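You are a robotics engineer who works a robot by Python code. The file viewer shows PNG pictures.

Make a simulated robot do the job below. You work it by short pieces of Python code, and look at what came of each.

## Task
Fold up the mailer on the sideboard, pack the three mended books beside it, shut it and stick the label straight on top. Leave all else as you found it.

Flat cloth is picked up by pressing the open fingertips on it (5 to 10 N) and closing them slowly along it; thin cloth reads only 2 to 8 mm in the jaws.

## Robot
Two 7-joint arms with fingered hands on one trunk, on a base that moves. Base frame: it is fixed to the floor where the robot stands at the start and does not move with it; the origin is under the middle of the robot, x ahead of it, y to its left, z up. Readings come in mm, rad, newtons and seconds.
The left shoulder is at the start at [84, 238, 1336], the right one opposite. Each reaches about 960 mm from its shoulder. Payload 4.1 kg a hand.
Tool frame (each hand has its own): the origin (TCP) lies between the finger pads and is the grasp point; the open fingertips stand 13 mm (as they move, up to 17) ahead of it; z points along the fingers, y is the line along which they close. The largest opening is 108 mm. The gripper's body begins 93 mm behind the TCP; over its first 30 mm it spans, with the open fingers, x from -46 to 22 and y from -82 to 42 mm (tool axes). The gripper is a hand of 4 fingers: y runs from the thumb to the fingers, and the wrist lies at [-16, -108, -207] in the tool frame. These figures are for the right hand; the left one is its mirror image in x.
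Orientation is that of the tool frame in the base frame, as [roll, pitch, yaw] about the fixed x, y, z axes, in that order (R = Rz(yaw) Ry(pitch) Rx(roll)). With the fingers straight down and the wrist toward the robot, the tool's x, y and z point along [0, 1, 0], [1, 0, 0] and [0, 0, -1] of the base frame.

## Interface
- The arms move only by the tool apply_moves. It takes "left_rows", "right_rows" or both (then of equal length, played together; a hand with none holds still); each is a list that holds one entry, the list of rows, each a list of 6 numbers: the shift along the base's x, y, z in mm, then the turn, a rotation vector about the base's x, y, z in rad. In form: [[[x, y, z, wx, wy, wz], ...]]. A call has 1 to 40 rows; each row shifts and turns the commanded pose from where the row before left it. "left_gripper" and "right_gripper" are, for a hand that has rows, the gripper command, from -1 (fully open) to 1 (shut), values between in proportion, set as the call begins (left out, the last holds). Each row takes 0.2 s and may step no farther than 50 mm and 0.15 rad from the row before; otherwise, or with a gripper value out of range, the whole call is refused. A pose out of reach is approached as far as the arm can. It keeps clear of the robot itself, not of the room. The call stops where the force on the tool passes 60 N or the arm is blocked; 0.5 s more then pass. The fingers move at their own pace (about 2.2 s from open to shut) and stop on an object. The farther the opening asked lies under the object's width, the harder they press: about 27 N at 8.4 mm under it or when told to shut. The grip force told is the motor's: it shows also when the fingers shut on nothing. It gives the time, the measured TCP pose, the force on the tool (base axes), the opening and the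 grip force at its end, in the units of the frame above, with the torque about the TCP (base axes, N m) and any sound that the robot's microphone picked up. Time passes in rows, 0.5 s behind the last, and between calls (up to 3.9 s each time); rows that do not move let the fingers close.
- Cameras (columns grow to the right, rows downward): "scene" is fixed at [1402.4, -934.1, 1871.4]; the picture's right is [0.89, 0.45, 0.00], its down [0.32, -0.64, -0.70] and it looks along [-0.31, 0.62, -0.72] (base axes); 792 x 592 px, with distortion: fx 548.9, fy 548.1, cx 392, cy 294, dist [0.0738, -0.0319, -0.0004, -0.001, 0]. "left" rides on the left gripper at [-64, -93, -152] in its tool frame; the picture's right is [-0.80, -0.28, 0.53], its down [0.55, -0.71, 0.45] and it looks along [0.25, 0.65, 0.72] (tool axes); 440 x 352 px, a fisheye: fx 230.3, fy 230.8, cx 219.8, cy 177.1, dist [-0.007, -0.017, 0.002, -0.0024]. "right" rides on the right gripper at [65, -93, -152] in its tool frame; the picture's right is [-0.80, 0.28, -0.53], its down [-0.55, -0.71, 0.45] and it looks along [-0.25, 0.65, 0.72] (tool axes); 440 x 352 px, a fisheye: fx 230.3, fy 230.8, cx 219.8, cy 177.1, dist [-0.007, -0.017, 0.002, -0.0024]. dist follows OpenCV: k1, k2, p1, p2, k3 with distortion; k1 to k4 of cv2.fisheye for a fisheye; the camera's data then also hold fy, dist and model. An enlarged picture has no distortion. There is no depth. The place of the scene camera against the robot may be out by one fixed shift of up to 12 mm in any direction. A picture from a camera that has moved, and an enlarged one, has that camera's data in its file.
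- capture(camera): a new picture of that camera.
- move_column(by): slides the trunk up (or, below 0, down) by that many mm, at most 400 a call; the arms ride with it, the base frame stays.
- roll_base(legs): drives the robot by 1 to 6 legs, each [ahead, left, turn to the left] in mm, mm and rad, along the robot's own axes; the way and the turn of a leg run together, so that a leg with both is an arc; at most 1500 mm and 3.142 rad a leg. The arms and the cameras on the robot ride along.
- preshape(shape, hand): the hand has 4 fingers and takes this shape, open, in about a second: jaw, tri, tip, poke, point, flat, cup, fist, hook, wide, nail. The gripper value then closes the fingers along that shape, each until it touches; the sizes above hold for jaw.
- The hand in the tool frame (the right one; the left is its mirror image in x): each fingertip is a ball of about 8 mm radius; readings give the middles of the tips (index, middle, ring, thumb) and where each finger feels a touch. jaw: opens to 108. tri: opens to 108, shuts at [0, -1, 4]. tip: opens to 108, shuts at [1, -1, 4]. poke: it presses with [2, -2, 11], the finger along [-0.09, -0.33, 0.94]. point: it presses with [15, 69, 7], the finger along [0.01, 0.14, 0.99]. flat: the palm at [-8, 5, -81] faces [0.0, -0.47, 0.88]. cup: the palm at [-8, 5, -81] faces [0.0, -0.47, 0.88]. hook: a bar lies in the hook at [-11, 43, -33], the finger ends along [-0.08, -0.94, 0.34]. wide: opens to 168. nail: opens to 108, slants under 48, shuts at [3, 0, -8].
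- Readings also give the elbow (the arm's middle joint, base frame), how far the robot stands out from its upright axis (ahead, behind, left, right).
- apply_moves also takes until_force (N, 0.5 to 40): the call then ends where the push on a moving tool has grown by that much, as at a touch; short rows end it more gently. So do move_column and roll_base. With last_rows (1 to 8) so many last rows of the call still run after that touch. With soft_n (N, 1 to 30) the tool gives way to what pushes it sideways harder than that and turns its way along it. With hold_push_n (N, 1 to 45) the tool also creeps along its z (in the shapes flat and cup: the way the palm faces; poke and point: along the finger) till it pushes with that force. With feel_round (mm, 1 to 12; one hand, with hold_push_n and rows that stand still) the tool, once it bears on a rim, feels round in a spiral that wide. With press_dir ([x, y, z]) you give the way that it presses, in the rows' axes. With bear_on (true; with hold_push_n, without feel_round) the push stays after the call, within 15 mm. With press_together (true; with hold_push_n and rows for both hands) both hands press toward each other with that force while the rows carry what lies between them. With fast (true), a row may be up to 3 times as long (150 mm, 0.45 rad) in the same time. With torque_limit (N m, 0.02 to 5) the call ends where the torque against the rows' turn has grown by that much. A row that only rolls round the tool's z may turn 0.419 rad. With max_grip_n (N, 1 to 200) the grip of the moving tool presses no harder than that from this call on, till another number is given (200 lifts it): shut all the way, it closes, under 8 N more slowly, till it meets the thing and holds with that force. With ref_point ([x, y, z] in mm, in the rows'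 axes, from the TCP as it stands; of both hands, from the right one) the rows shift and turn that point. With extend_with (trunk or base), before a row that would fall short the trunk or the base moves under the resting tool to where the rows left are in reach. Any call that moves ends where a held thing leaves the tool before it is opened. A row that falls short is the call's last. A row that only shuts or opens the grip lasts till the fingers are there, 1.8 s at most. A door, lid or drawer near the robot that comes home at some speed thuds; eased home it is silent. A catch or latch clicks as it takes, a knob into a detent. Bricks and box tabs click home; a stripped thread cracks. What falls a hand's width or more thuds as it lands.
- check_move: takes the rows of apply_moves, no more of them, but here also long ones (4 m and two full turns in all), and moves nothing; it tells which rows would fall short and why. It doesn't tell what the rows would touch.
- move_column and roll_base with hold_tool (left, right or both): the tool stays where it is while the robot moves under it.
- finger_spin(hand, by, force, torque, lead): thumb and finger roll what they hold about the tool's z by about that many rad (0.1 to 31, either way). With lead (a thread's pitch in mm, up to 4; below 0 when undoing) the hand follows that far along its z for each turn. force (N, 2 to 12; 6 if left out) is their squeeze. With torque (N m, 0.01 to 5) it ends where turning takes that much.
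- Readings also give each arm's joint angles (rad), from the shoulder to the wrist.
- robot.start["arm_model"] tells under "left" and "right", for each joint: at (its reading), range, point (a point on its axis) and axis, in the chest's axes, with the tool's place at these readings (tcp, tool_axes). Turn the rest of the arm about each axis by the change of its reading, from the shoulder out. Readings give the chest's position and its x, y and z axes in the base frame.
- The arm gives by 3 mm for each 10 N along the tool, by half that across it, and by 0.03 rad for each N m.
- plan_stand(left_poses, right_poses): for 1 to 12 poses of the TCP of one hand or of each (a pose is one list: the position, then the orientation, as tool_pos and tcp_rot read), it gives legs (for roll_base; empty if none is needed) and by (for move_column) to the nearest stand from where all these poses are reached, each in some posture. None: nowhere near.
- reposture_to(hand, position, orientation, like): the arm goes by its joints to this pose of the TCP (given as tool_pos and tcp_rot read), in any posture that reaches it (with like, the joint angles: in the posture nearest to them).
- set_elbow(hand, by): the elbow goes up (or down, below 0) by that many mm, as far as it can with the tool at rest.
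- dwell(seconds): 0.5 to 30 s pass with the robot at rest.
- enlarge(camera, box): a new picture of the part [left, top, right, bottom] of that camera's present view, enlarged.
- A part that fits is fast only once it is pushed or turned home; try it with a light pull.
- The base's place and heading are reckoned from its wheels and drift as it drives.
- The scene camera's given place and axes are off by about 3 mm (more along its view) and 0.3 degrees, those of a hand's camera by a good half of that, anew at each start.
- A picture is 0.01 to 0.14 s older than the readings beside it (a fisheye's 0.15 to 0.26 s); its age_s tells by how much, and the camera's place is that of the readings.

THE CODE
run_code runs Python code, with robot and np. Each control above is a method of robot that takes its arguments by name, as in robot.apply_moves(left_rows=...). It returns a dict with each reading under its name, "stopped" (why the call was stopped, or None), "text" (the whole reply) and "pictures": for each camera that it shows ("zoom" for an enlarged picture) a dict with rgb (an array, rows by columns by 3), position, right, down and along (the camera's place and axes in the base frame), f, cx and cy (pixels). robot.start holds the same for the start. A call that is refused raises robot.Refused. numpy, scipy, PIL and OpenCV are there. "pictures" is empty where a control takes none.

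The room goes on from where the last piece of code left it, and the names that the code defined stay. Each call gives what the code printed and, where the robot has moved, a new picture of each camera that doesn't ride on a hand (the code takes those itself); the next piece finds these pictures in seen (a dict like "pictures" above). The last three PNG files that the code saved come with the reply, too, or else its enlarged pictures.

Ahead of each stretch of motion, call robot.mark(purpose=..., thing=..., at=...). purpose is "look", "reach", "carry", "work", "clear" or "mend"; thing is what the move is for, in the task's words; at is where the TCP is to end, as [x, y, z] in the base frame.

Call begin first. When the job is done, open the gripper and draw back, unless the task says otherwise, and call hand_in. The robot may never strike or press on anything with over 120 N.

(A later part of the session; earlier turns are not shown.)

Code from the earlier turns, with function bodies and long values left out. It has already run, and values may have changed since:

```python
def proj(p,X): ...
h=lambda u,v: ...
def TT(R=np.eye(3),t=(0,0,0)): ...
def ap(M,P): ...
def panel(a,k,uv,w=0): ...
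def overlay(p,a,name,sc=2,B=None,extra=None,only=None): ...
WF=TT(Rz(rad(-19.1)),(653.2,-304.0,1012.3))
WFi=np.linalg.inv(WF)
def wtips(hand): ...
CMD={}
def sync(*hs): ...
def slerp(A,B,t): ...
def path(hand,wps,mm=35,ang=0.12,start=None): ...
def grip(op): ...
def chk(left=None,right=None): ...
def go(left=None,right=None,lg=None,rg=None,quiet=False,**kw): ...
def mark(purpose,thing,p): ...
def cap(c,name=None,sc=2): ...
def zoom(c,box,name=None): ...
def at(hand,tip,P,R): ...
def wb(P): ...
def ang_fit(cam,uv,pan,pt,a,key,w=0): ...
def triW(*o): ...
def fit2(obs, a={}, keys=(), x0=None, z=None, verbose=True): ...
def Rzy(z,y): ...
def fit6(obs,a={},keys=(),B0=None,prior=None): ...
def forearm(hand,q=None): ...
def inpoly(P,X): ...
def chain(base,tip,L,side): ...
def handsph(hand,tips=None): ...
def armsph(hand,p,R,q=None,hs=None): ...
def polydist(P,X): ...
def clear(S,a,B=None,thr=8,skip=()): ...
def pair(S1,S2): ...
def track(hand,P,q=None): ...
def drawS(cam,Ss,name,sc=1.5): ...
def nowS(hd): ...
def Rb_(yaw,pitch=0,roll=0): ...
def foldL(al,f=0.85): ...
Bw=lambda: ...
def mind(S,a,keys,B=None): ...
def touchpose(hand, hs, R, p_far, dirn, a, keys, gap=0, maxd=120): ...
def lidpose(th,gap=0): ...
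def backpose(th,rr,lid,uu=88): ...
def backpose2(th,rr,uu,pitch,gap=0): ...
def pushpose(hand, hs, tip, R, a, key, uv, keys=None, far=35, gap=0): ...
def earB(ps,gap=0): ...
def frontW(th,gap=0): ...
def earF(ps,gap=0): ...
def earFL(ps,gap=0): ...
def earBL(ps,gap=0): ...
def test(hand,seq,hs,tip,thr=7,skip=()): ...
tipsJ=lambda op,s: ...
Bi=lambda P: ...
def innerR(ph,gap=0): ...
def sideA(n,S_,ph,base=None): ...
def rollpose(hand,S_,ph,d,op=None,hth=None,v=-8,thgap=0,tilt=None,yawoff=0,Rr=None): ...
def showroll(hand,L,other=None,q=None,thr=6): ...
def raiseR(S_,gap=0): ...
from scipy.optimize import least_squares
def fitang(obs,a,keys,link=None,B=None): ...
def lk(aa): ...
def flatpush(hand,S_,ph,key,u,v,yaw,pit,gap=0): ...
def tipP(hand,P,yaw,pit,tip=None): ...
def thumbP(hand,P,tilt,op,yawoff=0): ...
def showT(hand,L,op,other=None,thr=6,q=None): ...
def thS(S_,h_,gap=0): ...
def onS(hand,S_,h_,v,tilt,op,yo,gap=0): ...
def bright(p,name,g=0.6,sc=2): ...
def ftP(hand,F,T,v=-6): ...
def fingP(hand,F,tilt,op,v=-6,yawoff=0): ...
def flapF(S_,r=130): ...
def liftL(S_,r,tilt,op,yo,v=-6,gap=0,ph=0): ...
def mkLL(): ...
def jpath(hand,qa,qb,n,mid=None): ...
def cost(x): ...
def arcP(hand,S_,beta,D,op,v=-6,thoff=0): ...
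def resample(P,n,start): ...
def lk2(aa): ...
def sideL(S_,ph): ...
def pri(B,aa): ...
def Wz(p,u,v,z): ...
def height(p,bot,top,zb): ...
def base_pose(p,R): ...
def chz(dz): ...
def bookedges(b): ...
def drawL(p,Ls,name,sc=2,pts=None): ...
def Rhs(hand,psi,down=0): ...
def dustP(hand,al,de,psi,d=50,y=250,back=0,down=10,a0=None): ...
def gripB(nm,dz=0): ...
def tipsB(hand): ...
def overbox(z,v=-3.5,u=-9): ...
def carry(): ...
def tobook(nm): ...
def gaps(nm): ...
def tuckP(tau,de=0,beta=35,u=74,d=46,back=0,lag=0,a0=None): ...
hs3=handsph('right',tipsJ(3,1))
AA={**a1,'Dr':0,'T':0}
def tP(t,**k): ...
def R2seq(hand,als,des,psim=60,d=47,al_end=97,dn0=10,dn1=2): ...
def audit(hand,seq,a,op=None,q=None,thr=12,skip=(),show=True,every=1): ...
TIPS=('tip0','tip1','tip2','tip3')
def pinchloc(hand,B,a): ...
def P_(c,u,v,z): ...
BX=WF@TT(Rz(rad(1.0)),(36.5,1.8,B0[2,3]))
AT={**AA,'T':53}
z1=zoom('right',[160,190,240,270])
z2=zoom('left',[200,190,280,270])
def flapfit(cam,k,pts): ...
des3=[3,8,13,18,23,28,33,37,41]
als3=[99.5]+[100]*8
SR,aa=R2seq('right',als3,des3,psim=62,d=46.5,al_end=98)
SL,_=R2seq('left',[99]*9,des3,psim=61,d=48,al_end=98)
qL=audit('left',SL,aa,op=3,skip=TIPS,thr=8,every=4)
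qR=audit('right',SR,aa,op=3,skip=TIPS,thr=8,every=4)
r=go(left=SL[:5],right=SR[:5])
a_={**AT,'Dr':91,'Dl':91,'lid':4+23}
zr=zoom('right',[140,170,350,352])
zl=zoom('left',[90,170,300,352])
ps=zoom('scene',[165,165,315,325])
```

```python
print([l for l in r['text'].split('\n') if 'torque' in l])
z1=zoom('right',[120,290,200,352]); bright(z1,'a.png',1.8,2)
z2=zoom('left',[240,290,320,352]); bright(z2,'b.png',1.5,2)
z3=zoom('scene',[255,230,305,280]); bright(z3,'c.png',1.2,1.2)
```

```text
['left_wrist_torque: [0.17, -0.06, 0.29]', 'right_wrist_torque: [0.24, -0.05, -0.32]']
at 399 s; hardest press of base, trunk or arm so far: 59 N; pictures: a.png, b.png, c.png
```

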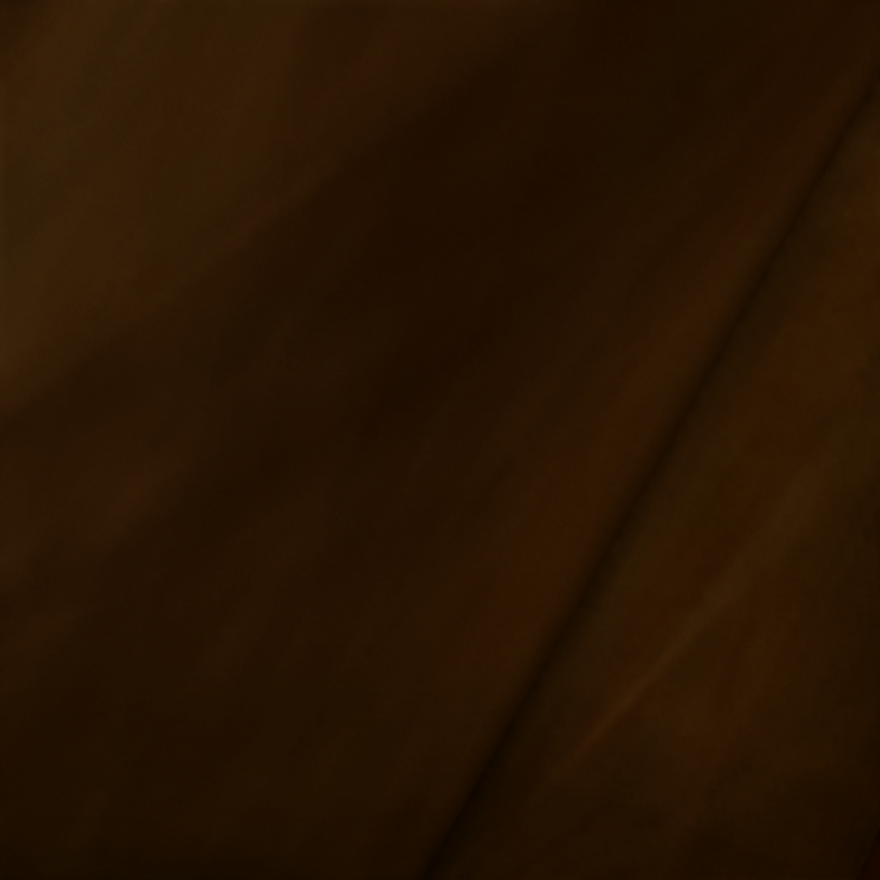

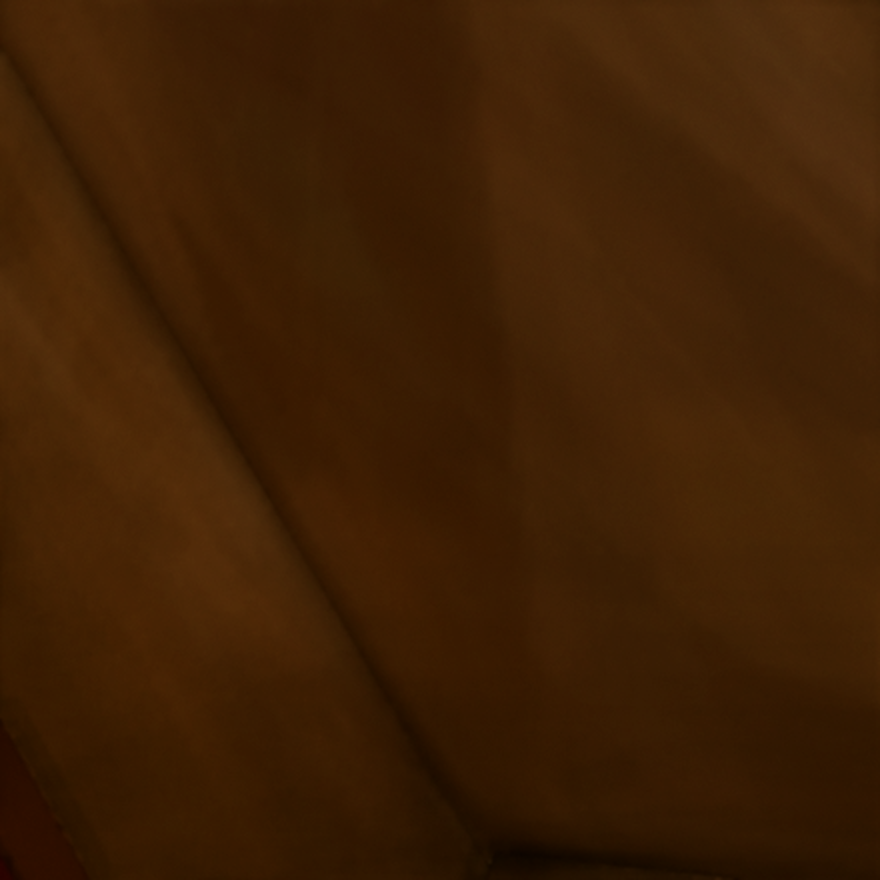

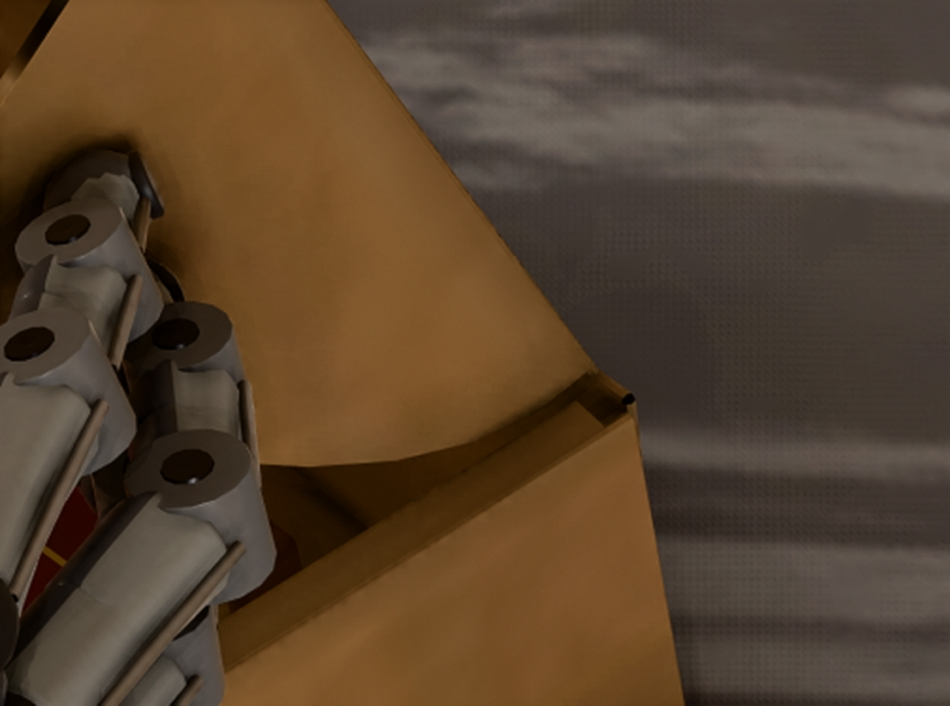

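```python
des3=[27,31,35,39,42]
SR,aa=R2seq('right',[100]*5,des3,psim=62,d=46.5,al_end=98); SL,_=R2seq('left',[99]*5,des3,psim=61,d=48,al_end=98)
r=go(left=SL,right=SR,until_force=9)
a_={**AT,'Dr':91,'Dl':91,'lid':4+39}
pr=cap('right'); overlay(pr,a_,'b.png',2,only=('lid','T','Dl','Dr','B','F','Rl','Rr'))
pl=cap('left'); overlay(pl,a_,'c.png',2,only=('lid','T','Dl','Dr','B','F','Rl','Rr'))
ps=zoom('scene',[150,175,310,325]); overlay(ps,a_,'a.png',1.5,only=('lid','T','Dr','Dl','B','Sr','F','Sl'))
```

```text
t 400.9 stopped: None ['left_touch: [[-10.2, 4.0, 7.0], [5.9, 5.6, 12.4], -, [-1.1, -8.2, -6.1]]', 'right_touch: [[9.5, 1.9, 8.4], [-6.8, 4.6, 12.0], [-22.9, 1.1, 8.8], [0.9, -9.2, -8.1]]', "left joints allow a turn about the tool's z of: [3.84, -0.698]", "right joints allow a turn about the tool's z of: [1.745, -0.175]", 'hardest press of base, trunk or arm so far: 59 N']
  L [-67.6 -25.5 115. ] ypr [ 63.2  -0.3 -88.4] err [-4.3 -2.5  0.5] F [-6.3 -0.8  3.6] open 1.8 g 10.0 q [ 0.51  0.68 -1.34  2.36  2.19  1.8  -0.16] elb [-406. -258.  146.]
  R [139.6 -19.9 116.8] ypr [-62.5  -0.8  88.4] err [ 3.2 -1.5  1.2] F [ 5.6 -2.4  4.1] open 0.0 g 10.3 q [-0.2   0.24 -0.72  1.97 -1.4  -0.86  2.97] elb [ 345. -511.   42.]
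at 401 s; hardest press of base, trunk or arm so far: 59 N; pictures: scene, b.png, c.png, a.png
```

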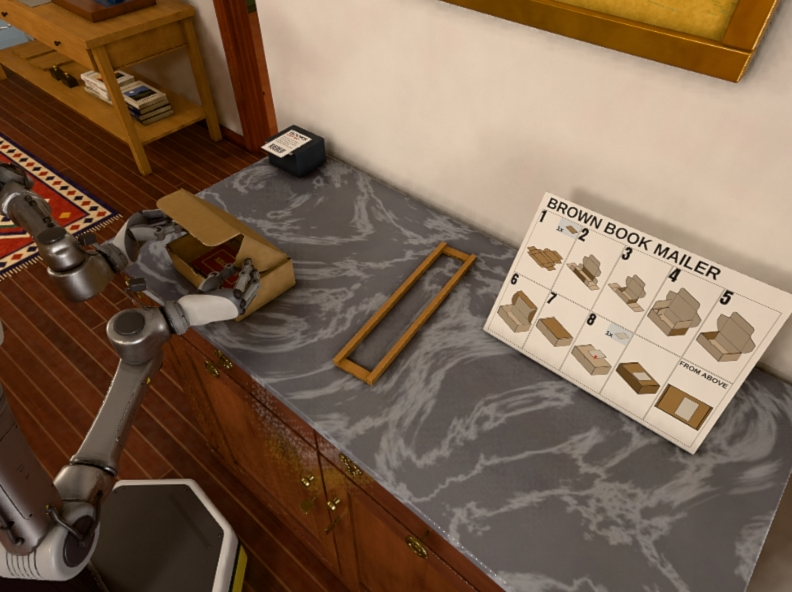

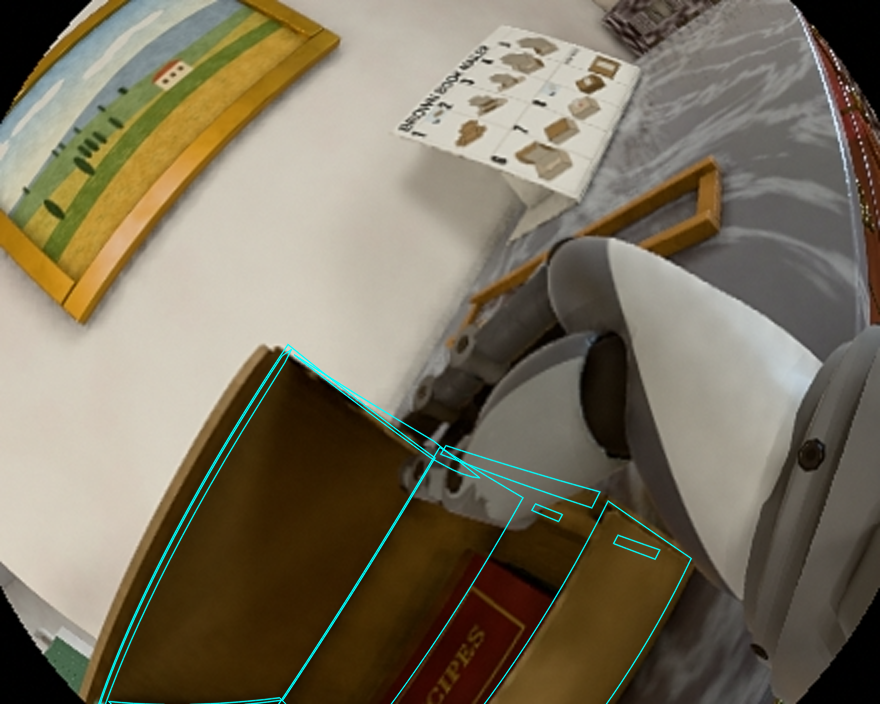

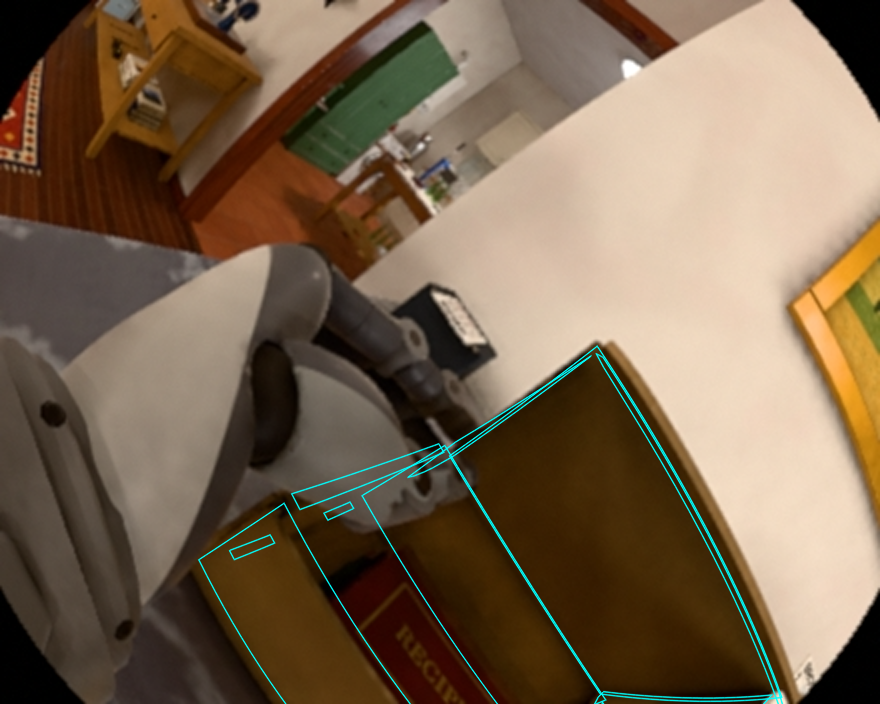

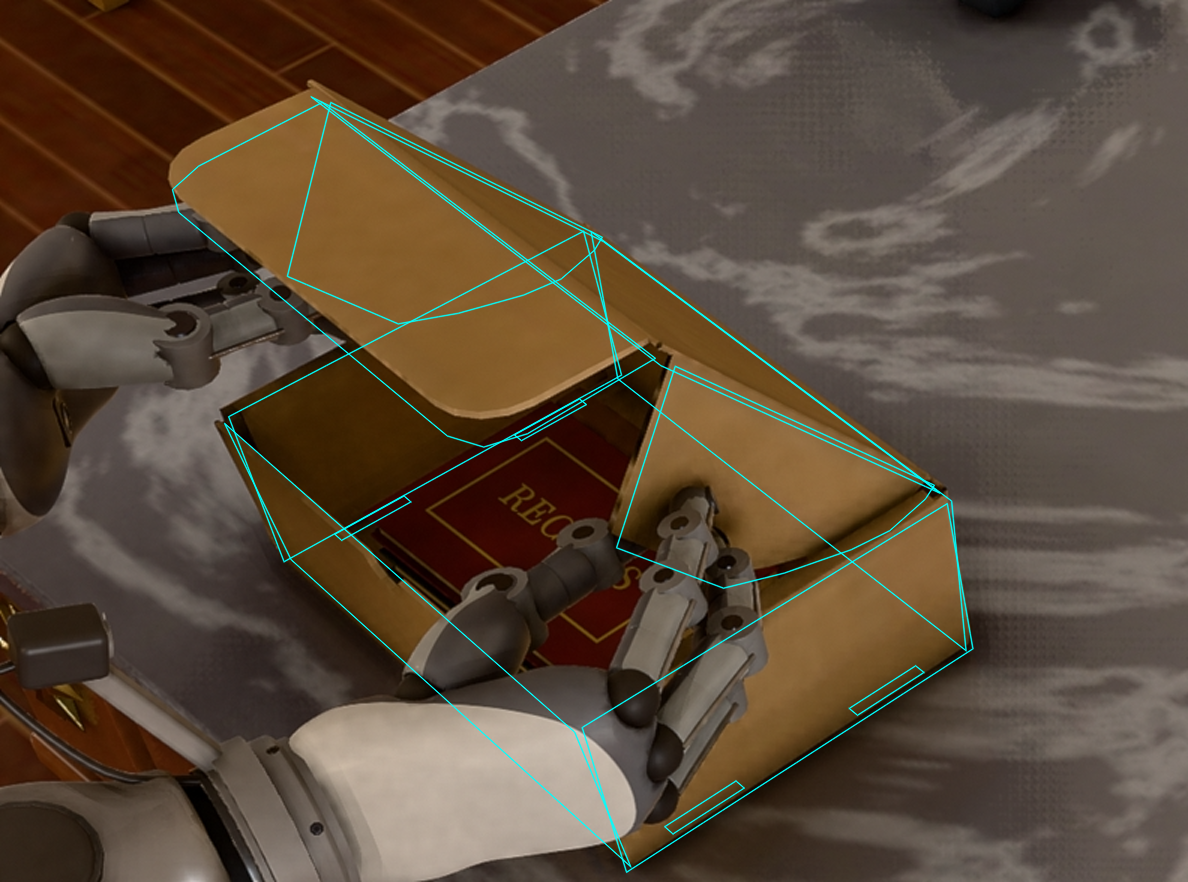

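```python
def stA(de,tau): return {**AA,'Dr':89,'Dl':89,'lid':90-AA['B']+de,'T':tau}
def vpose(de,tau,D=72,b=41,u=-42,gap=0,pitch=None,a_len=None):
    # fingers on the lid's back, thumb on the tuck's outer face; D = distance of the tip centres
    a=stA(de,tau)
    Th=panel(a,'T',[(u,300+b)],-11.3-gap)[0]
    Fp=lambda s:panel(a,'lid',[(u,300-s)],-11.3-gap)[0]
    if a_len is None:
        ss=np.linspace(5,90,400); a_len=ss[np.argmin([abs(np.linalg.norm(Fp(s)-Th)-D) for s in ss])]
    F=Fp(a_len); y=F-Th
    pt=np.degrees(np.arctan2(y[2],y[1])) if pitch is None else pitch
    R=Rb_(0,pt); tip=np.array([0,D/2,4.0])
    return (wb(F)-R@tip,R),a,a_len,pt
for de,tau in((38,50),(42,50),(46,65),(52,82),(58,98),(62,104),(68,104),(72,102)):
    (p,R),a,al,pt=vpose(de,tau); print(de,tau,Bi(p).round(),round(al),round(pt),'T tip',panel(a,'T',[(0,367)],-3)[0].round(),clear(armsph('right',p,R,None,handsph('right',tipsJ(55,1))),a,thr=6))
print(panel(AA,'F',[(0,-150)],0))
```

```text
38 50 [-42. -16. 190.] 29 -23 T tip [  0. -77. 193.] tip0-lid:-0 tip1-lid:-0 tip3-T:1 tip2-lid:3
42 50 [-42. -24. 183.] 29 -19 T tip [  0. -85. 182.] tip0-lid:-0 tip1-lid:-0 tip3-T:1 tip2-lid:3
46 65 [-42. -31. 169.] 32 -7 T tip [  0. -89. 153.] tip0-lid:-0 tip1-lid:-0 tip3-T:1 tip2-lid:2
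52 82 [-42. -37. 149.] 37 5 T tip [  0. -85. 118.] tip0-lid:-1 tip1-lid:-1 tip3-T:1 tip2-lid:2
58 98 [-42. -37. 130.] 46 14 T tip [  0. -74.  90.] tip0-lid:-1 tip1-lid:-1 tip3-T:0 tip2-lid:2
62 104 [-42. -37. 119.] 50 18 T tip [  0. -68.  77.] tip0-lid:-1 tip1-lid:-1 tip3-T:0 tip2-lid:2
68 104 [-42. -41. 107.] 50 24 T tip [  0. -68.  61.] tip0-lid:-1 tip1-lid:-1 tip3-T:0 tip2-lid:2
72 102 [-42. -45.  98.] 49 28 T tip [  0. -69.  51.] tip0-lid:-1 tip1-lid:-1 tip3-T:0 tip3-F:0 tip2-lid:2 th-F:2
[[  0.   -80.6   71.43]]
at 401 s; hardest press of base, trunk or arm so far: 59 N; pictures: none, as the robot has not moved
```

```python
sync('right'); p,R=CMD['right']
(pv,Rv),a38,_,_=vpose(38,50,gap=4)
S_=lambda t:slerp(R,Rv,t)
PA=[(p+[1,0,1],R),(p+[2,-1,2],R)]
PA+=path('right',[(p+[6,-28,6],R,14),(wb([140,-70,140]),S_(.1),25),(wb([158,-66,195]),S_(.36)),(wb([125,-48,245]),S_(.6)),(wb([40,-25,250]),S_(.85)),(wb([-25,-8,232]),Rv,30),(pv+Rv@[0,0,-14],Rv,16)],mm=32,ang=0.14,start=PA[-1])
print(len(PA))
qs=audit('right',PA,a38,op=[8,17,26,35,44]+[55]*(len(PA)-5),thr=12)
print([pair(armsph('right',*PA[i],qs[i],handsph('right',tipsJ(55,1))),nowS('left')) for i in range(0,len(PA),3)])
_=chk(right=PA)
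```

```text
23
  ik short [191. -63. 182.] 15
  ik short [196. -61. 196.] 32
  ik short [187. -57. 208.] 43
  ik short [179. -53. 220.] 48
  ik short [171. -48. 233.] 44
  ik short [162. -44. 246.] 35
  ik short [141. -39. 247.] 25
  ik short [120. -33. 248.] 9
0 [104. -24. 117.] [-0.22  0.2  -0.67  1.97 -1.4  -0.79  2.95] arm-table 71 tip0-Dr:-4 tip1-Dr:-4 tip2-Dr:-2 f0-Dr:5 f1-Dr:6 tip3-Dr:6 th-Dr:6 tip2-Rr:7 tip2-Sr:7 f2-Dr:7 tip2-Ir:8 f2-Sr:9 f2-Rr:9
1 [105. -25. 118.] [-0.25  0.17 -0.64  1.97 -1.42 -0.75  2.94] arm-table 72 tip0-Dr:1 tip1-Dr:1 tip2-Dr:3 tip2-Sr:8 tip2-Rr:8 tip3-Dr:9 th-Dr:10 f0-Dr:10 tip2-Ir:10 f1-Dr:11
2 [106. -38. 120.] [-0.29  0.15 -0.63  2.   -1.44 -0.72  2.94] arm-table 85 tip0-Dr:6 tip1-Dr:6 tip2-Dr:11 tip2-Sr:12 tip2-Rr:12
3 [108. -52. 122.] [-0.33  0.15 -0.63  2.03 -1.47 -0.7   2.94] arm-table 98 tip0-Dr:12
4 [124. -61. 131.] [-0.4   0.14 -0.58  2.14 -1.28 -0.6   2.66] arm-table 119 
5 [140. -70. 140.] [-0.42  0.18 -0.57  2.25 -1.03 -0.62  2.36] arm-table 143 
6 [144. -69. 154.] [-0.34  0.28 -0.61  2.37 -0.79 -0.79  2.12] arm-table 168 
7 [149. -68. 168.] [-0.24  0.38 -0.63  2.48 -0.6  -0.98  1.96] arm-table 194 
8 [154. -67. 181.] [ 0.16  0.94 -1.03  2.49 -0.63 -1.24  2.54] arm-table 186 
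9 [158. -66. 195.] [ 0.76  1.27 -1.66  2.49 -0.59 -1.26  2.98] arm-table 188 
10 [150. -62. 208.] [ 1.02  1.33 -1.82  2.49 -0.45 -1.14  2.98] arm-table 205 
11 [141. -57. 220.] [ 1.39  1.36 -2.08  2.49 -0.28 -0.99  2.98] arm-table 240 
12 [133. -52. 232.] [ 1.79  1.31 -2.36  2.49 -0.08 -0.84  2.98] arm-table 288 
13 [125. -48. 245.] [ 2.09  1.21 -2.55  2.49  0.08 -0.73  2.98] arm-table 331 
14 [104. -42. 246.] [ 2.19  1.06 -2.55  2.49  0.26 -0.71  2.96] arm-table 351 
15 [ 82. -36. 248.] [ 2.29  0.95 -2.55  2.49  0.44 -0.66  2.88] arm-table 373 
16 [ 61. -31. 249.] [ 2.21  0.96 -2.31  2.49  0.8  -0.75  2.54] arm-table 386 
17 [ 40. -25. 250.] [ 2.16  0.91 -2.14  2.41  1.1  -0.8   2.27] arm-table 399 
18 [ 18. -19. 244.] [ 2.1   0.84 -2.01  2.32  1.28 -0.87  2.09] arm-table 402 
19 [ -3. -14. 238.] [ 2.05  0.76 -1.91  2.22  1.43 -0.95  1.93] arm-table 404 
20 [-25.  -8. 232.] [ 2.    0.68 -1.83  2.1   1.55 -1.03  1.78] arm-table 404 
21 [-34.  -9. 220.] [ 1.95  0.66 -1.78  2.09  1.51 -1.08  1.81] arm-table 393 
22 [-42. -11. 208.] [ 1.89  0.64 -1.75  2.08  1.47 -1.11  1.83] arm-table 381 
right least arm-table 71
['fore/wrist:99', 'fore/wrist:104', 'fore/wrist:163', 'th/cam:222', 'th/cam:218', 'tip3/th:195', 'tip0/tip3:146', 'tip0/tip0:95']
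check 23 rows: right hand would fall short: row 9, 10, 11, 12, 13, 14, 15, 16, 17, 18 (row 9: joint 4 at its end (1 is at the shoulder); short by 10.0 mm and 0.087 rad; another posture of the arm reaches the last pose; with extend_with the robot looks for a place from which the rows are in reach)
right fingertips at the last pose, as now bent (base frame): [[635.0, -303.0, 1212.0], [654.0, -308.0, 1212.0], [669.0, -316.0, 1218.0], [639.0, -321.0, 1221.0]]
at 401 s; hardest press of base, trunk or arm so far: 59 N; pictures: scene
```

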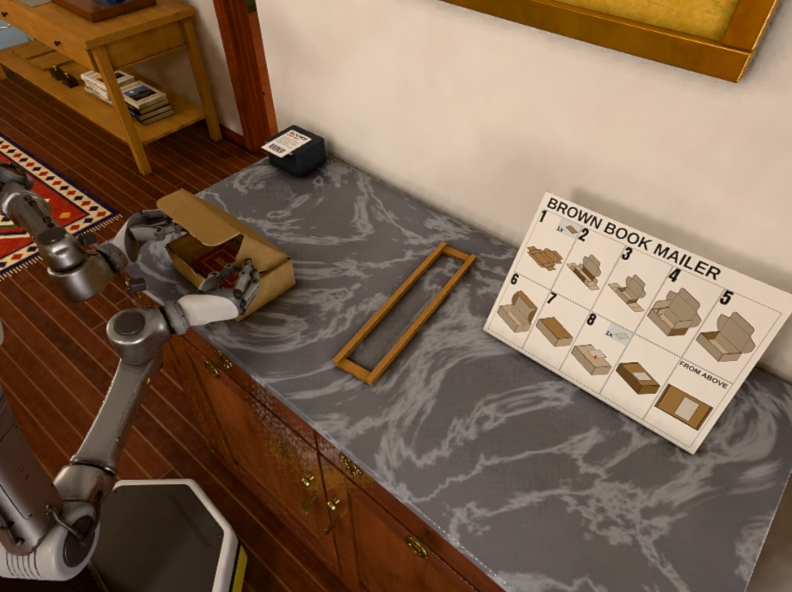

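```python
Rm1=Rhs('right',38,12); Rm2=Rhs('right',14,28)
PA=[(p+[1,0,1],R),(p+[2,-1,2],R)]
PA+=path('right',[(p+[8,-26,6],R,14),(wb([150,-52,140]),slerp(R,Rm1,.5),25),(wb([168,-32,170]),Rm1),(wb([160,-5,215]),Rm2),(wb([105,8,248]),slerp(Rm2,Rv,.4)),(wb([30,5,250]),slerp(Rm2,Rv,.8)),(wb([-25,-3,232]),Rv,30),(pv+Rv@[0,0,-14],Rv,16)],mm=32,ang=0.145,start=PA[-1])
print(len(PA))
qs=audit('right',PA,a38,op=[8,17,26,35,44]+[55]*(len(PA)-5),thr=12)
print([pair(armsph('right',*PA[i],qs[i],handsph('right',tipsJ(55,1))),nowS('left')) for i in range(0,len(PA),3)])
_=chk(right=PA)
```

```text
24
0 [104. -24. 117.] [-0.22  0.2  -0.67  1.97 -1.4  -0.79  2.95] arm-table 71 tip0-Dr:-4 tip1-Dr:-4 tip2-Dr:-2 f0-Dr:5 f1-Dr:6 tip3-Dr:6 th-Dr:6 tip2-Rr:7 tip2-Sr:7 f2-Dr:7 tip2-Ir:8 f2-Sr:9 f2-Rr:9
1 [105. -25. 118.] [-0.25  0.17 -0.64  1.97 -1.42 -0.75  2.94] arm-table 72 tip0-Dr:1 tip1-Dr:1 tip2-Dr:3 tip2-Sr:8 tip2-Rr:8 tip3-Dr:9 th-Dr:10 f0-Dr:10 tip2-Ir:10 f1-Dr:11
2 [107. -37. 120.] [-0.29  0.15 -0.63  2.   -1.44 -0.71  2.94] arm-table 84 tip0-Dr:7 tip1-Dr:7 tip3-Dr:11 tip2-Dr:11
3 [110. -50. 122.] [-0.33  0.15 -0.62  2.03 -1.46 -0.69  2.94] arm-table 96 
4 [130. -51. 131.] [-0.38  0.15 -0.53  2.12 -1.22 -0.52  2.68] arm-table 107 
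5 [150. -52. 140.] [-0.37  0.24 -0.5   2.22 -0.88 -0.5   2.39] arm-table 122 
6 [159. -42. 155.] [-0.29  0.39 -0.51  2.31 -0.61 -0.58  2.25] arm-table 134 
7 [168. -32. 170.] [-0.21  0.55 -0.49  2.36 -0.37 -0.63  2.18] arm-table 146 
8 [166. -25. 181.] [-0.12  0.69 -0.5   2.4  -0.2  -0.68  2.12] arm-table 161 
9 [164. -18. 192.] [-0.03  0.82 -0.51  2.42 -0.02 -0.7   2.08] arm-table 178 
10 [162. -12. 204.] [ 0.07  0.96 -0.53  2.43  0.15 -0.68  2.04] arm-table 197 
11 [160.  -5. 215.] [ 0.19  1.1  -0.57  2.43  0.33 -0.65  1.98] arm-table 220 
12 [146.  -2. 223.] [ 0.34  1.15 -0.65  2.46  0.45 -0.77  1.96] arm-table 245 
13 [132.   2. 232.] [ 0.51  1.17 -0.72  2.47  0.58 -0.89  1.92] arm-table 263 
14 [119.   5. 240.] [ 0.67  1.16 -0.79  2.47  0.72 -1.02  1.87] arm-table 270 
15 [105.   8. 248.] [ 0.83  1.13 -0.84  2.45  0.85 -1.14  1.83] arm-table 282 
16 [ 86.   7. 248.] [ 0.97  1.07 -0.91  2.43  0.94 -1.26  1.81] arm-table 292 
17 [ 68.   6. 249.] [ 1.1   1.01 -0.98  2.39  1.03 -1.35  1.79] arm-table 310 
18 [ 49.   6. 250.] [ 1.22  0.95 -1.06  2.33  1.13 -1.42  1.77] arm-table 335 
19 [ 30.   5. 250.] [ 1.35  0.88 -1.14  2.26  1.22 -1.47  1.75] arm-table 363 
20 [  2.   1. 241.] [ 1.47  0.78 -1.24  2.18  1.3  -1.5   1.75] arm-table 383 
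21 [-25.  -3. 232.] [ 1.57  0.67 -1.34  2.08  1.38 -1.51  1.72] arm-table 401 
22 [-34.  -7. 220.] [ 1.6   0.66 -1.39  2.08  1.37 -1.47  1.75] arm-table 392 
23 [-42. -11. 208.] [ 1.61  0.63 -1.44  2.08  1.36 -1.43  1.78] arm-table 381 
right least arm-table 71
['fore/wrist:99', 'fore/wrist:105', 'fore/wrist:204', 'tip3/th:229', 'tip3/th:233', 'tip3/th:216', 'tip0/tip3:178', 'tip0/tip0:111']
check 24 rows: every row is in reach
right fingertips at the last pose, as now bent (base frame): [[635.0, -303.0, 1212.0], [653.0, -308.0, 1211.0], [668.0, -316.0, 1218.0], [638.0, -321.0, 1220.0]]
at 401 s; hardest press of base, trunk or arm so far: 59 N; pictures: scene
```

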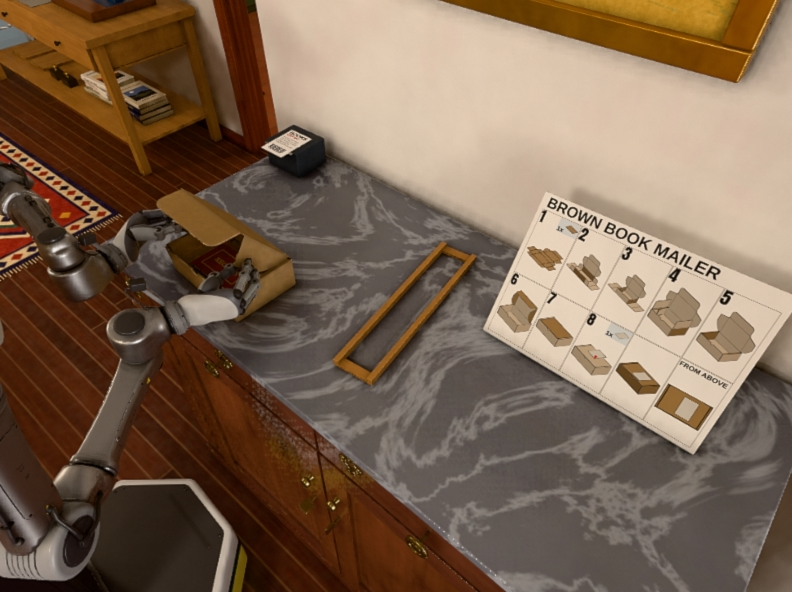

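```python
CMD['right']=SR[-1]
pL,RL=CMD['left']
PLh=[(pL+[-3,-0.5,0],RL),(pL+[-6,-1,0],RL)]; PLh+= [PLh[-1]]*20
mark('reach','lid of the mailer',pv)
r=go(left=PLh,right=PA[:22],rg=grip(55),lg=1,max_grip_n=5.5)
a_=stA(37,50)
pr=cap('right'); overlay(pr,a_,'b.png',2,only=('lid','T','Dl','Dr','B','F','Rl','Rr'),extra=tipsB('right'))
pl=cap('left'); overlay(pl,a_,'c.png',2,only=('lid','T','Dl','Dr','B','F','Rl','Rr'))
ps=zoom('scene',[150,175,310,325]); overlay(ps,a_,'a.png',1.5,only=('lid','T','Dr','Dl','B','Sr','F','Sl'))
```

```text
t 405.9 stopped: None ['left_touch: [[-8.7, 2.4, 7.4], [10.1, 2.6, 7.8], -, [-0.5, -7.2, -5.1]]', "left joints allow a turn about the tool's z of: [3.84, -0.698]", "right joints allow a turn about the tool's z of: [2.094, -4.014]", 'hardest press of base, trunk or arm so far: 59 N']
  L [-71.6 -25.3 114.5] ypr [ 70.6  -8.5 -88.4] err [-2.3 -1.3 -0. ] F [-0.2  1.   1.1] open 0.0 g 5.4 q [ 0.45  0.69 -1.29  2.38  2.17  1.74 -0.18] elb [-411. -280.  140.]
  R [ 10.6  -4.8 231.4] ypr [  0.6 -21.7  -0.4] err [-0.9 -3.1 -1.1] F [-0.2  0.5  0.6] open 54.8 g 0.0 q [ 1.64  0.68 -1.4   2.11  1.41 -1.47  1.77] elb [366. -69. 495.]
at 406 s; hardest press of base, trunk or arm so far: 59 N; pictures: scene, b.png, c.png, a.png
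```

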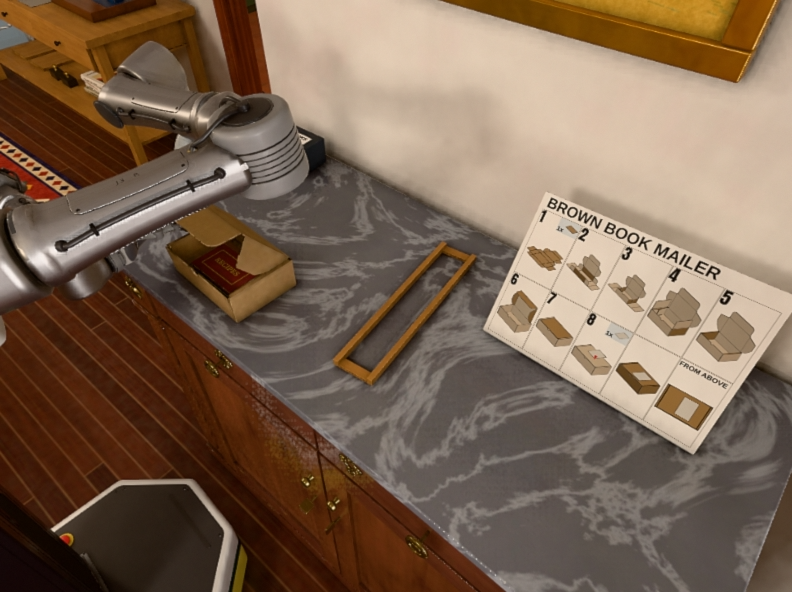

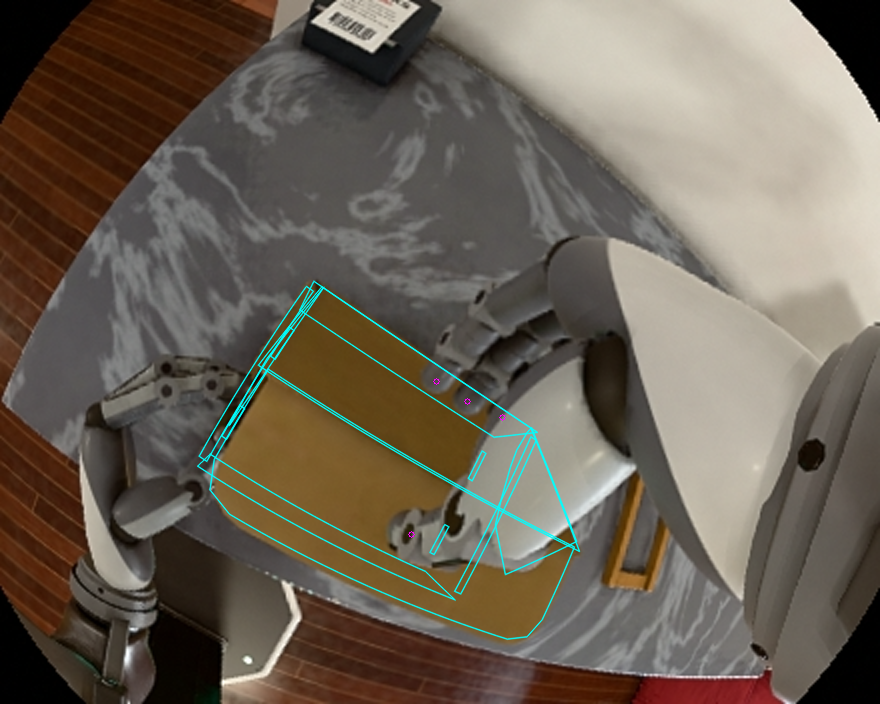

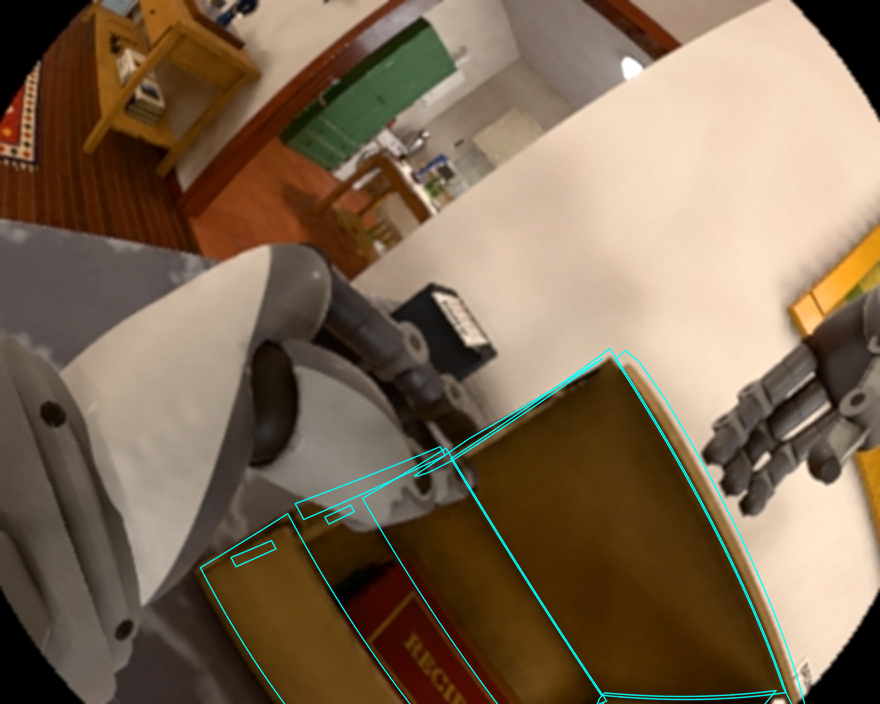

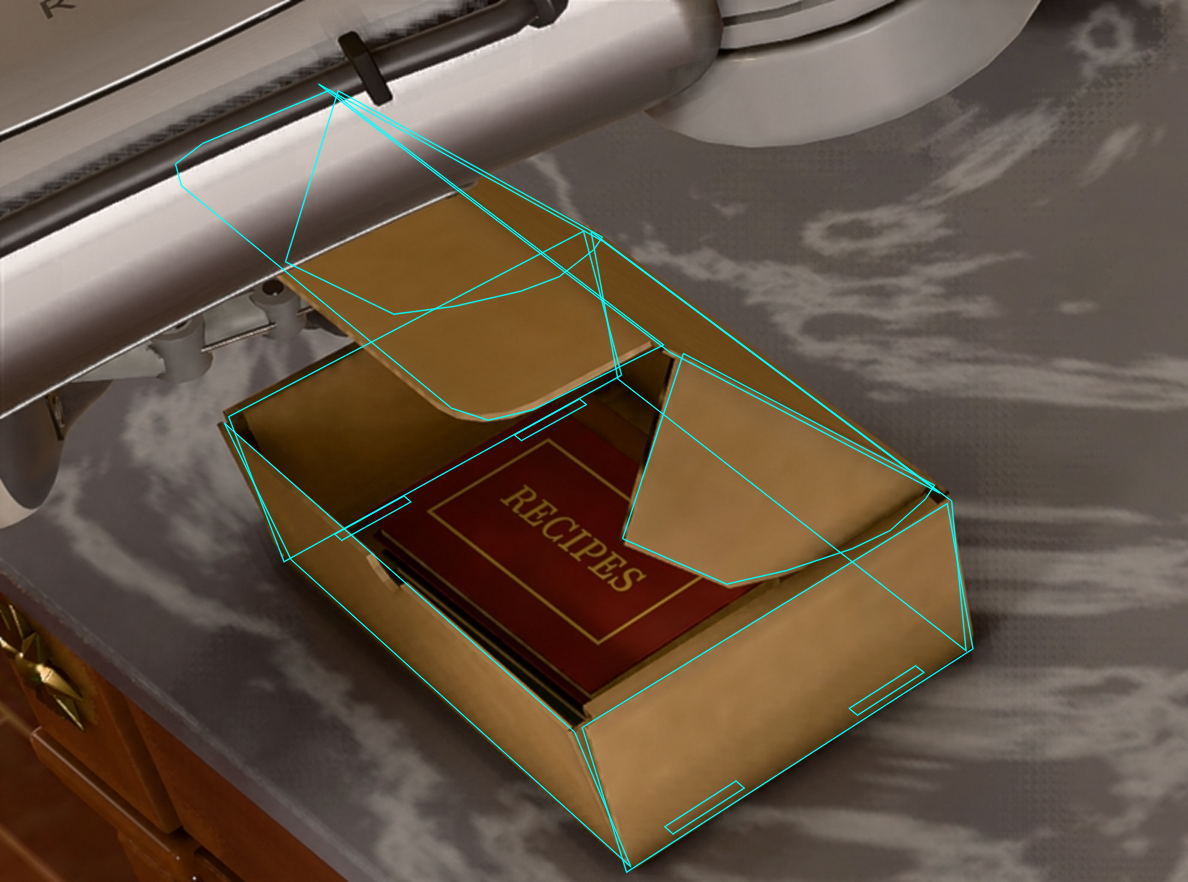

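```python
a39=stA(39,50)
(pv,Rv),_,_,_=vpose(39,50,gap=1)
RBs=Rhs('left',-30,28)
def bstop(gap=0,du=0,dz=0): return (wb([-88+du,90.6+gap,48+dz])-RBs@[10,61,4],RBs)
p,R=CMD['left']
PL=[(p+[0,0,1],R),(p+[0,-2,2],R)]
PL+=path('left',[(p+[-5,-24,5],R,12),(wb([-160,-50,124]),Rhs('left',48,5),27),(wb([-200,-10,122]),Rhs('left',20,12)),(wb([-190,40,100]),Rhs('left',-12,22)),(*bstop(16,-24,14),25),(*bstop(6,-3,1),14)],mm=32,ang=0.145,start=PL[-1])
print(len(PL))
qs=audit('left',PL,a39,op=[min(105,8+9.5*i) for i in range(len(PL))],thr=10)
Sr=armsph('right',pv,Rv,track('right',[(pv,Rv)])[0],handsph('right',tipsJ(55,1)))
print([pair(armsph('left',*PL[i],qs[i],handsph('left',tipsJ(min(105,8+9.5*i),-1))),Sr) for i in range(0,len(PL),3)])
_=chk(left=PL)
```

```text
20
0 [-106.  -24.  115.] [ 0.34  0.66 -1.17  2.36  2.15  1.62 -0.25] arm-table 82 tip0-Dl:-2 tip1-Dl:-2 tip2-Dl:1 tip3-Dl:3 th-Dl:4 tip2-Rl:5 tip2-Sl:5 tip2-Il:6 f0-Dl:7 f1-Dl:8 f2-Rl:8 f2-Sl:8 f2-Dl:10
1 [-106.  -26.  116.] [ 0.26  0.63 -1.09  2.37  2.13  1.54 -0.3 ] arm-table 84 tip0-Dl:2 tip1-Dl:2 tip2-Dl:4 tip2-Rl:6 tip2-Sl:6 tip3-Dl:7 th-Dl:8 tip2-Il:9
2 [-109.  -37.  118.] [ 0.17  0.61 -1.03  2.39  2.1   1.47 -0.34] arm-table 93 tip0-Dl:9 tip1-Dl:9 tip3-Dl:10
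3 [-112.  -48.  119.] [ 0.1   0.59 -0.99  2.42  2.07  1.42 -0.38] arm-table 103 
4 [-136.  -49.  122.] [ 0.08  0.74 -0.93  2.47  2.21  1.29 -0.34] arm-table 109 
5 [-160.  -50.  124.] [-0.07  0.8  -0.68  2.49  2.38  1.   -0.4 ] arm-table 113 
6 [-170.  -40.  124.] [ 0.01  0.96 -0.69  2.47  2.48  0.91 -0.31] arm-table 103 
7 [-180.  -30.  123.] [ 0.1   1.1  -0.74  2.43  2.54  0.79 -0.21] arm-table 93 
8 [-190.  -20.  122.] [ 0.21  1.22 -0.81  2.38  2.53  0.66 -0.08] arm-table 84 
9 [-200.  -10.  122.] [ 0.31  1.31 -0.89  2.32  2.48  0.51  0.05] arm-table 80 
10 [-198.   -0.  118.] [ 0.41  1.33 -0.97  2.26  2.4   0.39  0.15] arm-table 77 
11 [-196.   10.  113.] [ 0.48  1.33 -1.02  2.19  2.27  0.25  0.26] arm-table 80 
12 [-194.   20.  109.] [ 0.47  1.29 -0.97  2.12  2.09  0.08  0.4 ] arm-table 85 
13 [-192.   30.  104.] [ 0.34  1.16 -0.7   2.04  1.92 -0.23  0.47] arm-table 89 
14 [-190.   40.  100.] [ 0.32  1.05 -0.55  1.93  1.95 -0.5   0.37] arm-table 91 
15 [-174.   44.   91.] [ 0.37  0.96 -0.53  1.86  1.94 -0.65  0.31] arm-table 88 
16 [-158.   49.   82.] [ 0.42  0.89 -0.52  1.78  1.93 -0.79  0.24] arm-table 86 
17 [-141.   53.   73.] [ 0.48  0.82 -0.53  1.69  1.92 -0.91  0.18] arm-table 84 
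18 [-131.   48.   66.] [ 0.46  0.79 -0.52  1.71  1.87 -0.91  0.2 ] arm-table 77 tip0-lid:5 tip0-B:5
19 [-120.   43.   60.] [ 0.45  0.77 -0.52  1.72  1.83 -0.9   0.21] arm-table 71 tip0-B:-0 tip0-lid:1 f0-B:4 f0-lid:4 tip1-B:6
left least arm-table 71
['tip3/tip0:66', 'th/tip3:79', 'tip3/tip3:115', 'tip3/tip0:142', 'tip0/f0:143', 'tip0/f0:129', 'tip0/f0:119']
check 20 rows: every row is in reach
left fingertips at the last pose, as now bent (base frame): [[595.0, -238.0, 1078.0], [590.0, -230.0, 1061.0], [579.0, -223.0, 1048.0], [578.0, -246.0, 1071.0]]
at 406 s; hardest press of base, trunk or arm so far: 59 N; pictures: scene
```

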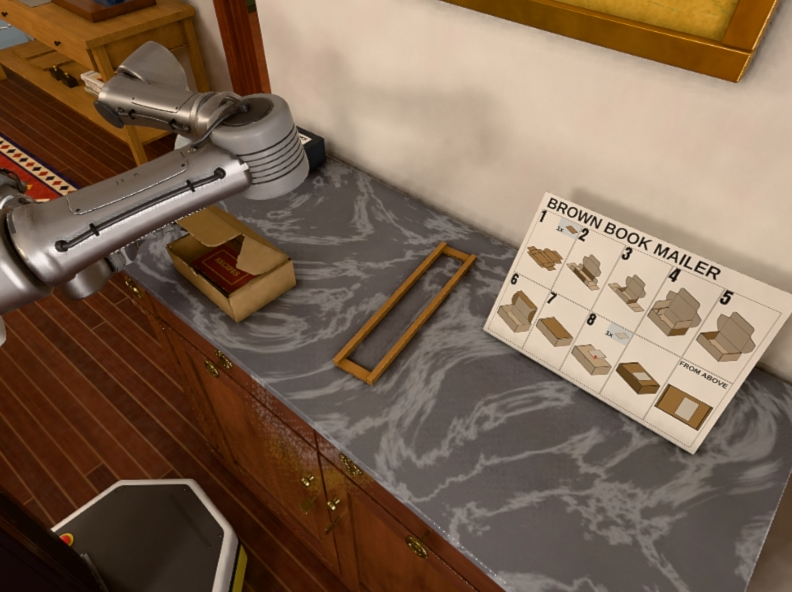

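```python
r=go(right=path('right',[(pv+Rv@[0,0,-12]+[1,2,1],Rv,16),(pv+[1,2,1],Rv,6)]),max_grip_n=200)
print([l for l in r['text'].split('\n') if 'touch' in l])
p,R=CMD['left']
PL=[(p+[0,0,1],R),(p+[0,-2,2],R)]
PL+=path('left',[(p+[-5,-24,5],R,12),(wb([-160,-50,124]),Rhs('left',48,5),27),(wb([-200,-10,122]),Rhs('left',20,12)),(wb([-190,42,98]),Rhs('left',-12,22)),(*bstop(20,-24,9),25),(*bstop(10,-1,-4),14)],mm=32,ang=0.145,start=PL[-1])
mark('reach','back wall of the mailer',bstop(6,0,-4)[0])
r=go(left=PL,lg=-1,max_grip_n=200)
a_=stA(39,50)
pr=cap('right'); overlay(pr,a_,'b.png',2,only=('lid','T','Dl','Dr','B','F','Rl','Rr'),extra=np.vstack([tipsB('right'),tipsB('left')]))
pl=cap('left'); overlay(pl,a_,'c.png',2,only=('lid','T','Dl','Dr','B','F','Rl','Sl'),extra=np.vstack([tipsB('right'),tipsB('left')]))
ps=zoom('scene',[150,175,310,325]); overlay(ps,a_,'a.png',1.5,only=('lid','T','Dr','Dl','B','Sr','F','Sl'))
```

```text
t 408.2 stopped: None ['left_touch: [[-9.0, 1.0, 7.1], [10.2, 1.8, 7.6], -, [-1.1, -8.0, -5.4]]', 'right_touch: [-, -, -, [-2.6, -32.8, 10.7]]', "right joints allow a turn about the tool's z of: [2.094, -4.189]", 'hardest press of base, trunk or arm so far: 59 N']
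  R [ -4.1 -15.6 189.9] ypr [  0.5 -21.8  -0.2] err [ 0.1 -0.6 -1.4] F [-0.7  0.3  0.1] open 54.8 g 0.0 q [ 1.59  0.62 -1.46  2.12  1.32 -1.44  1.84] elb [348. -60. 475.]
['left_touch: [[-9.0, 1.0, 7.1], [10.2, 1.8, 7.6], -, [-1.1, -8.0, -5.4]]', 'right_touch: [-, -, -, [-2.6, -32.8, 10.7]]']
t 417.9 stopped: None ['right_touch: [-, [-7.7, 33.9, 12.9], -, [-2.9, -31.6, 10.0]]', "left joints allow a turn about the tool's z of: [1.571, -3.142]", 'hardest press of base, trunk or arm so far: 59 N']
  L [-86.8  45.2  54.6] ypr [-28.5  -0.6 -62. ] err [-4.  -1.7 -0.6] F [ 0.  -0.1 -0.4] open 103.2 g 0.2 q [ 0.64  0.95 -0.87  1.71  2.17 -0.66  0.04] elb [-480. -236.  248.]
at 418 s; hardest press of base, trunk or arm so far: 59 N; pictures: scene, b.png, c.png, a.png
```

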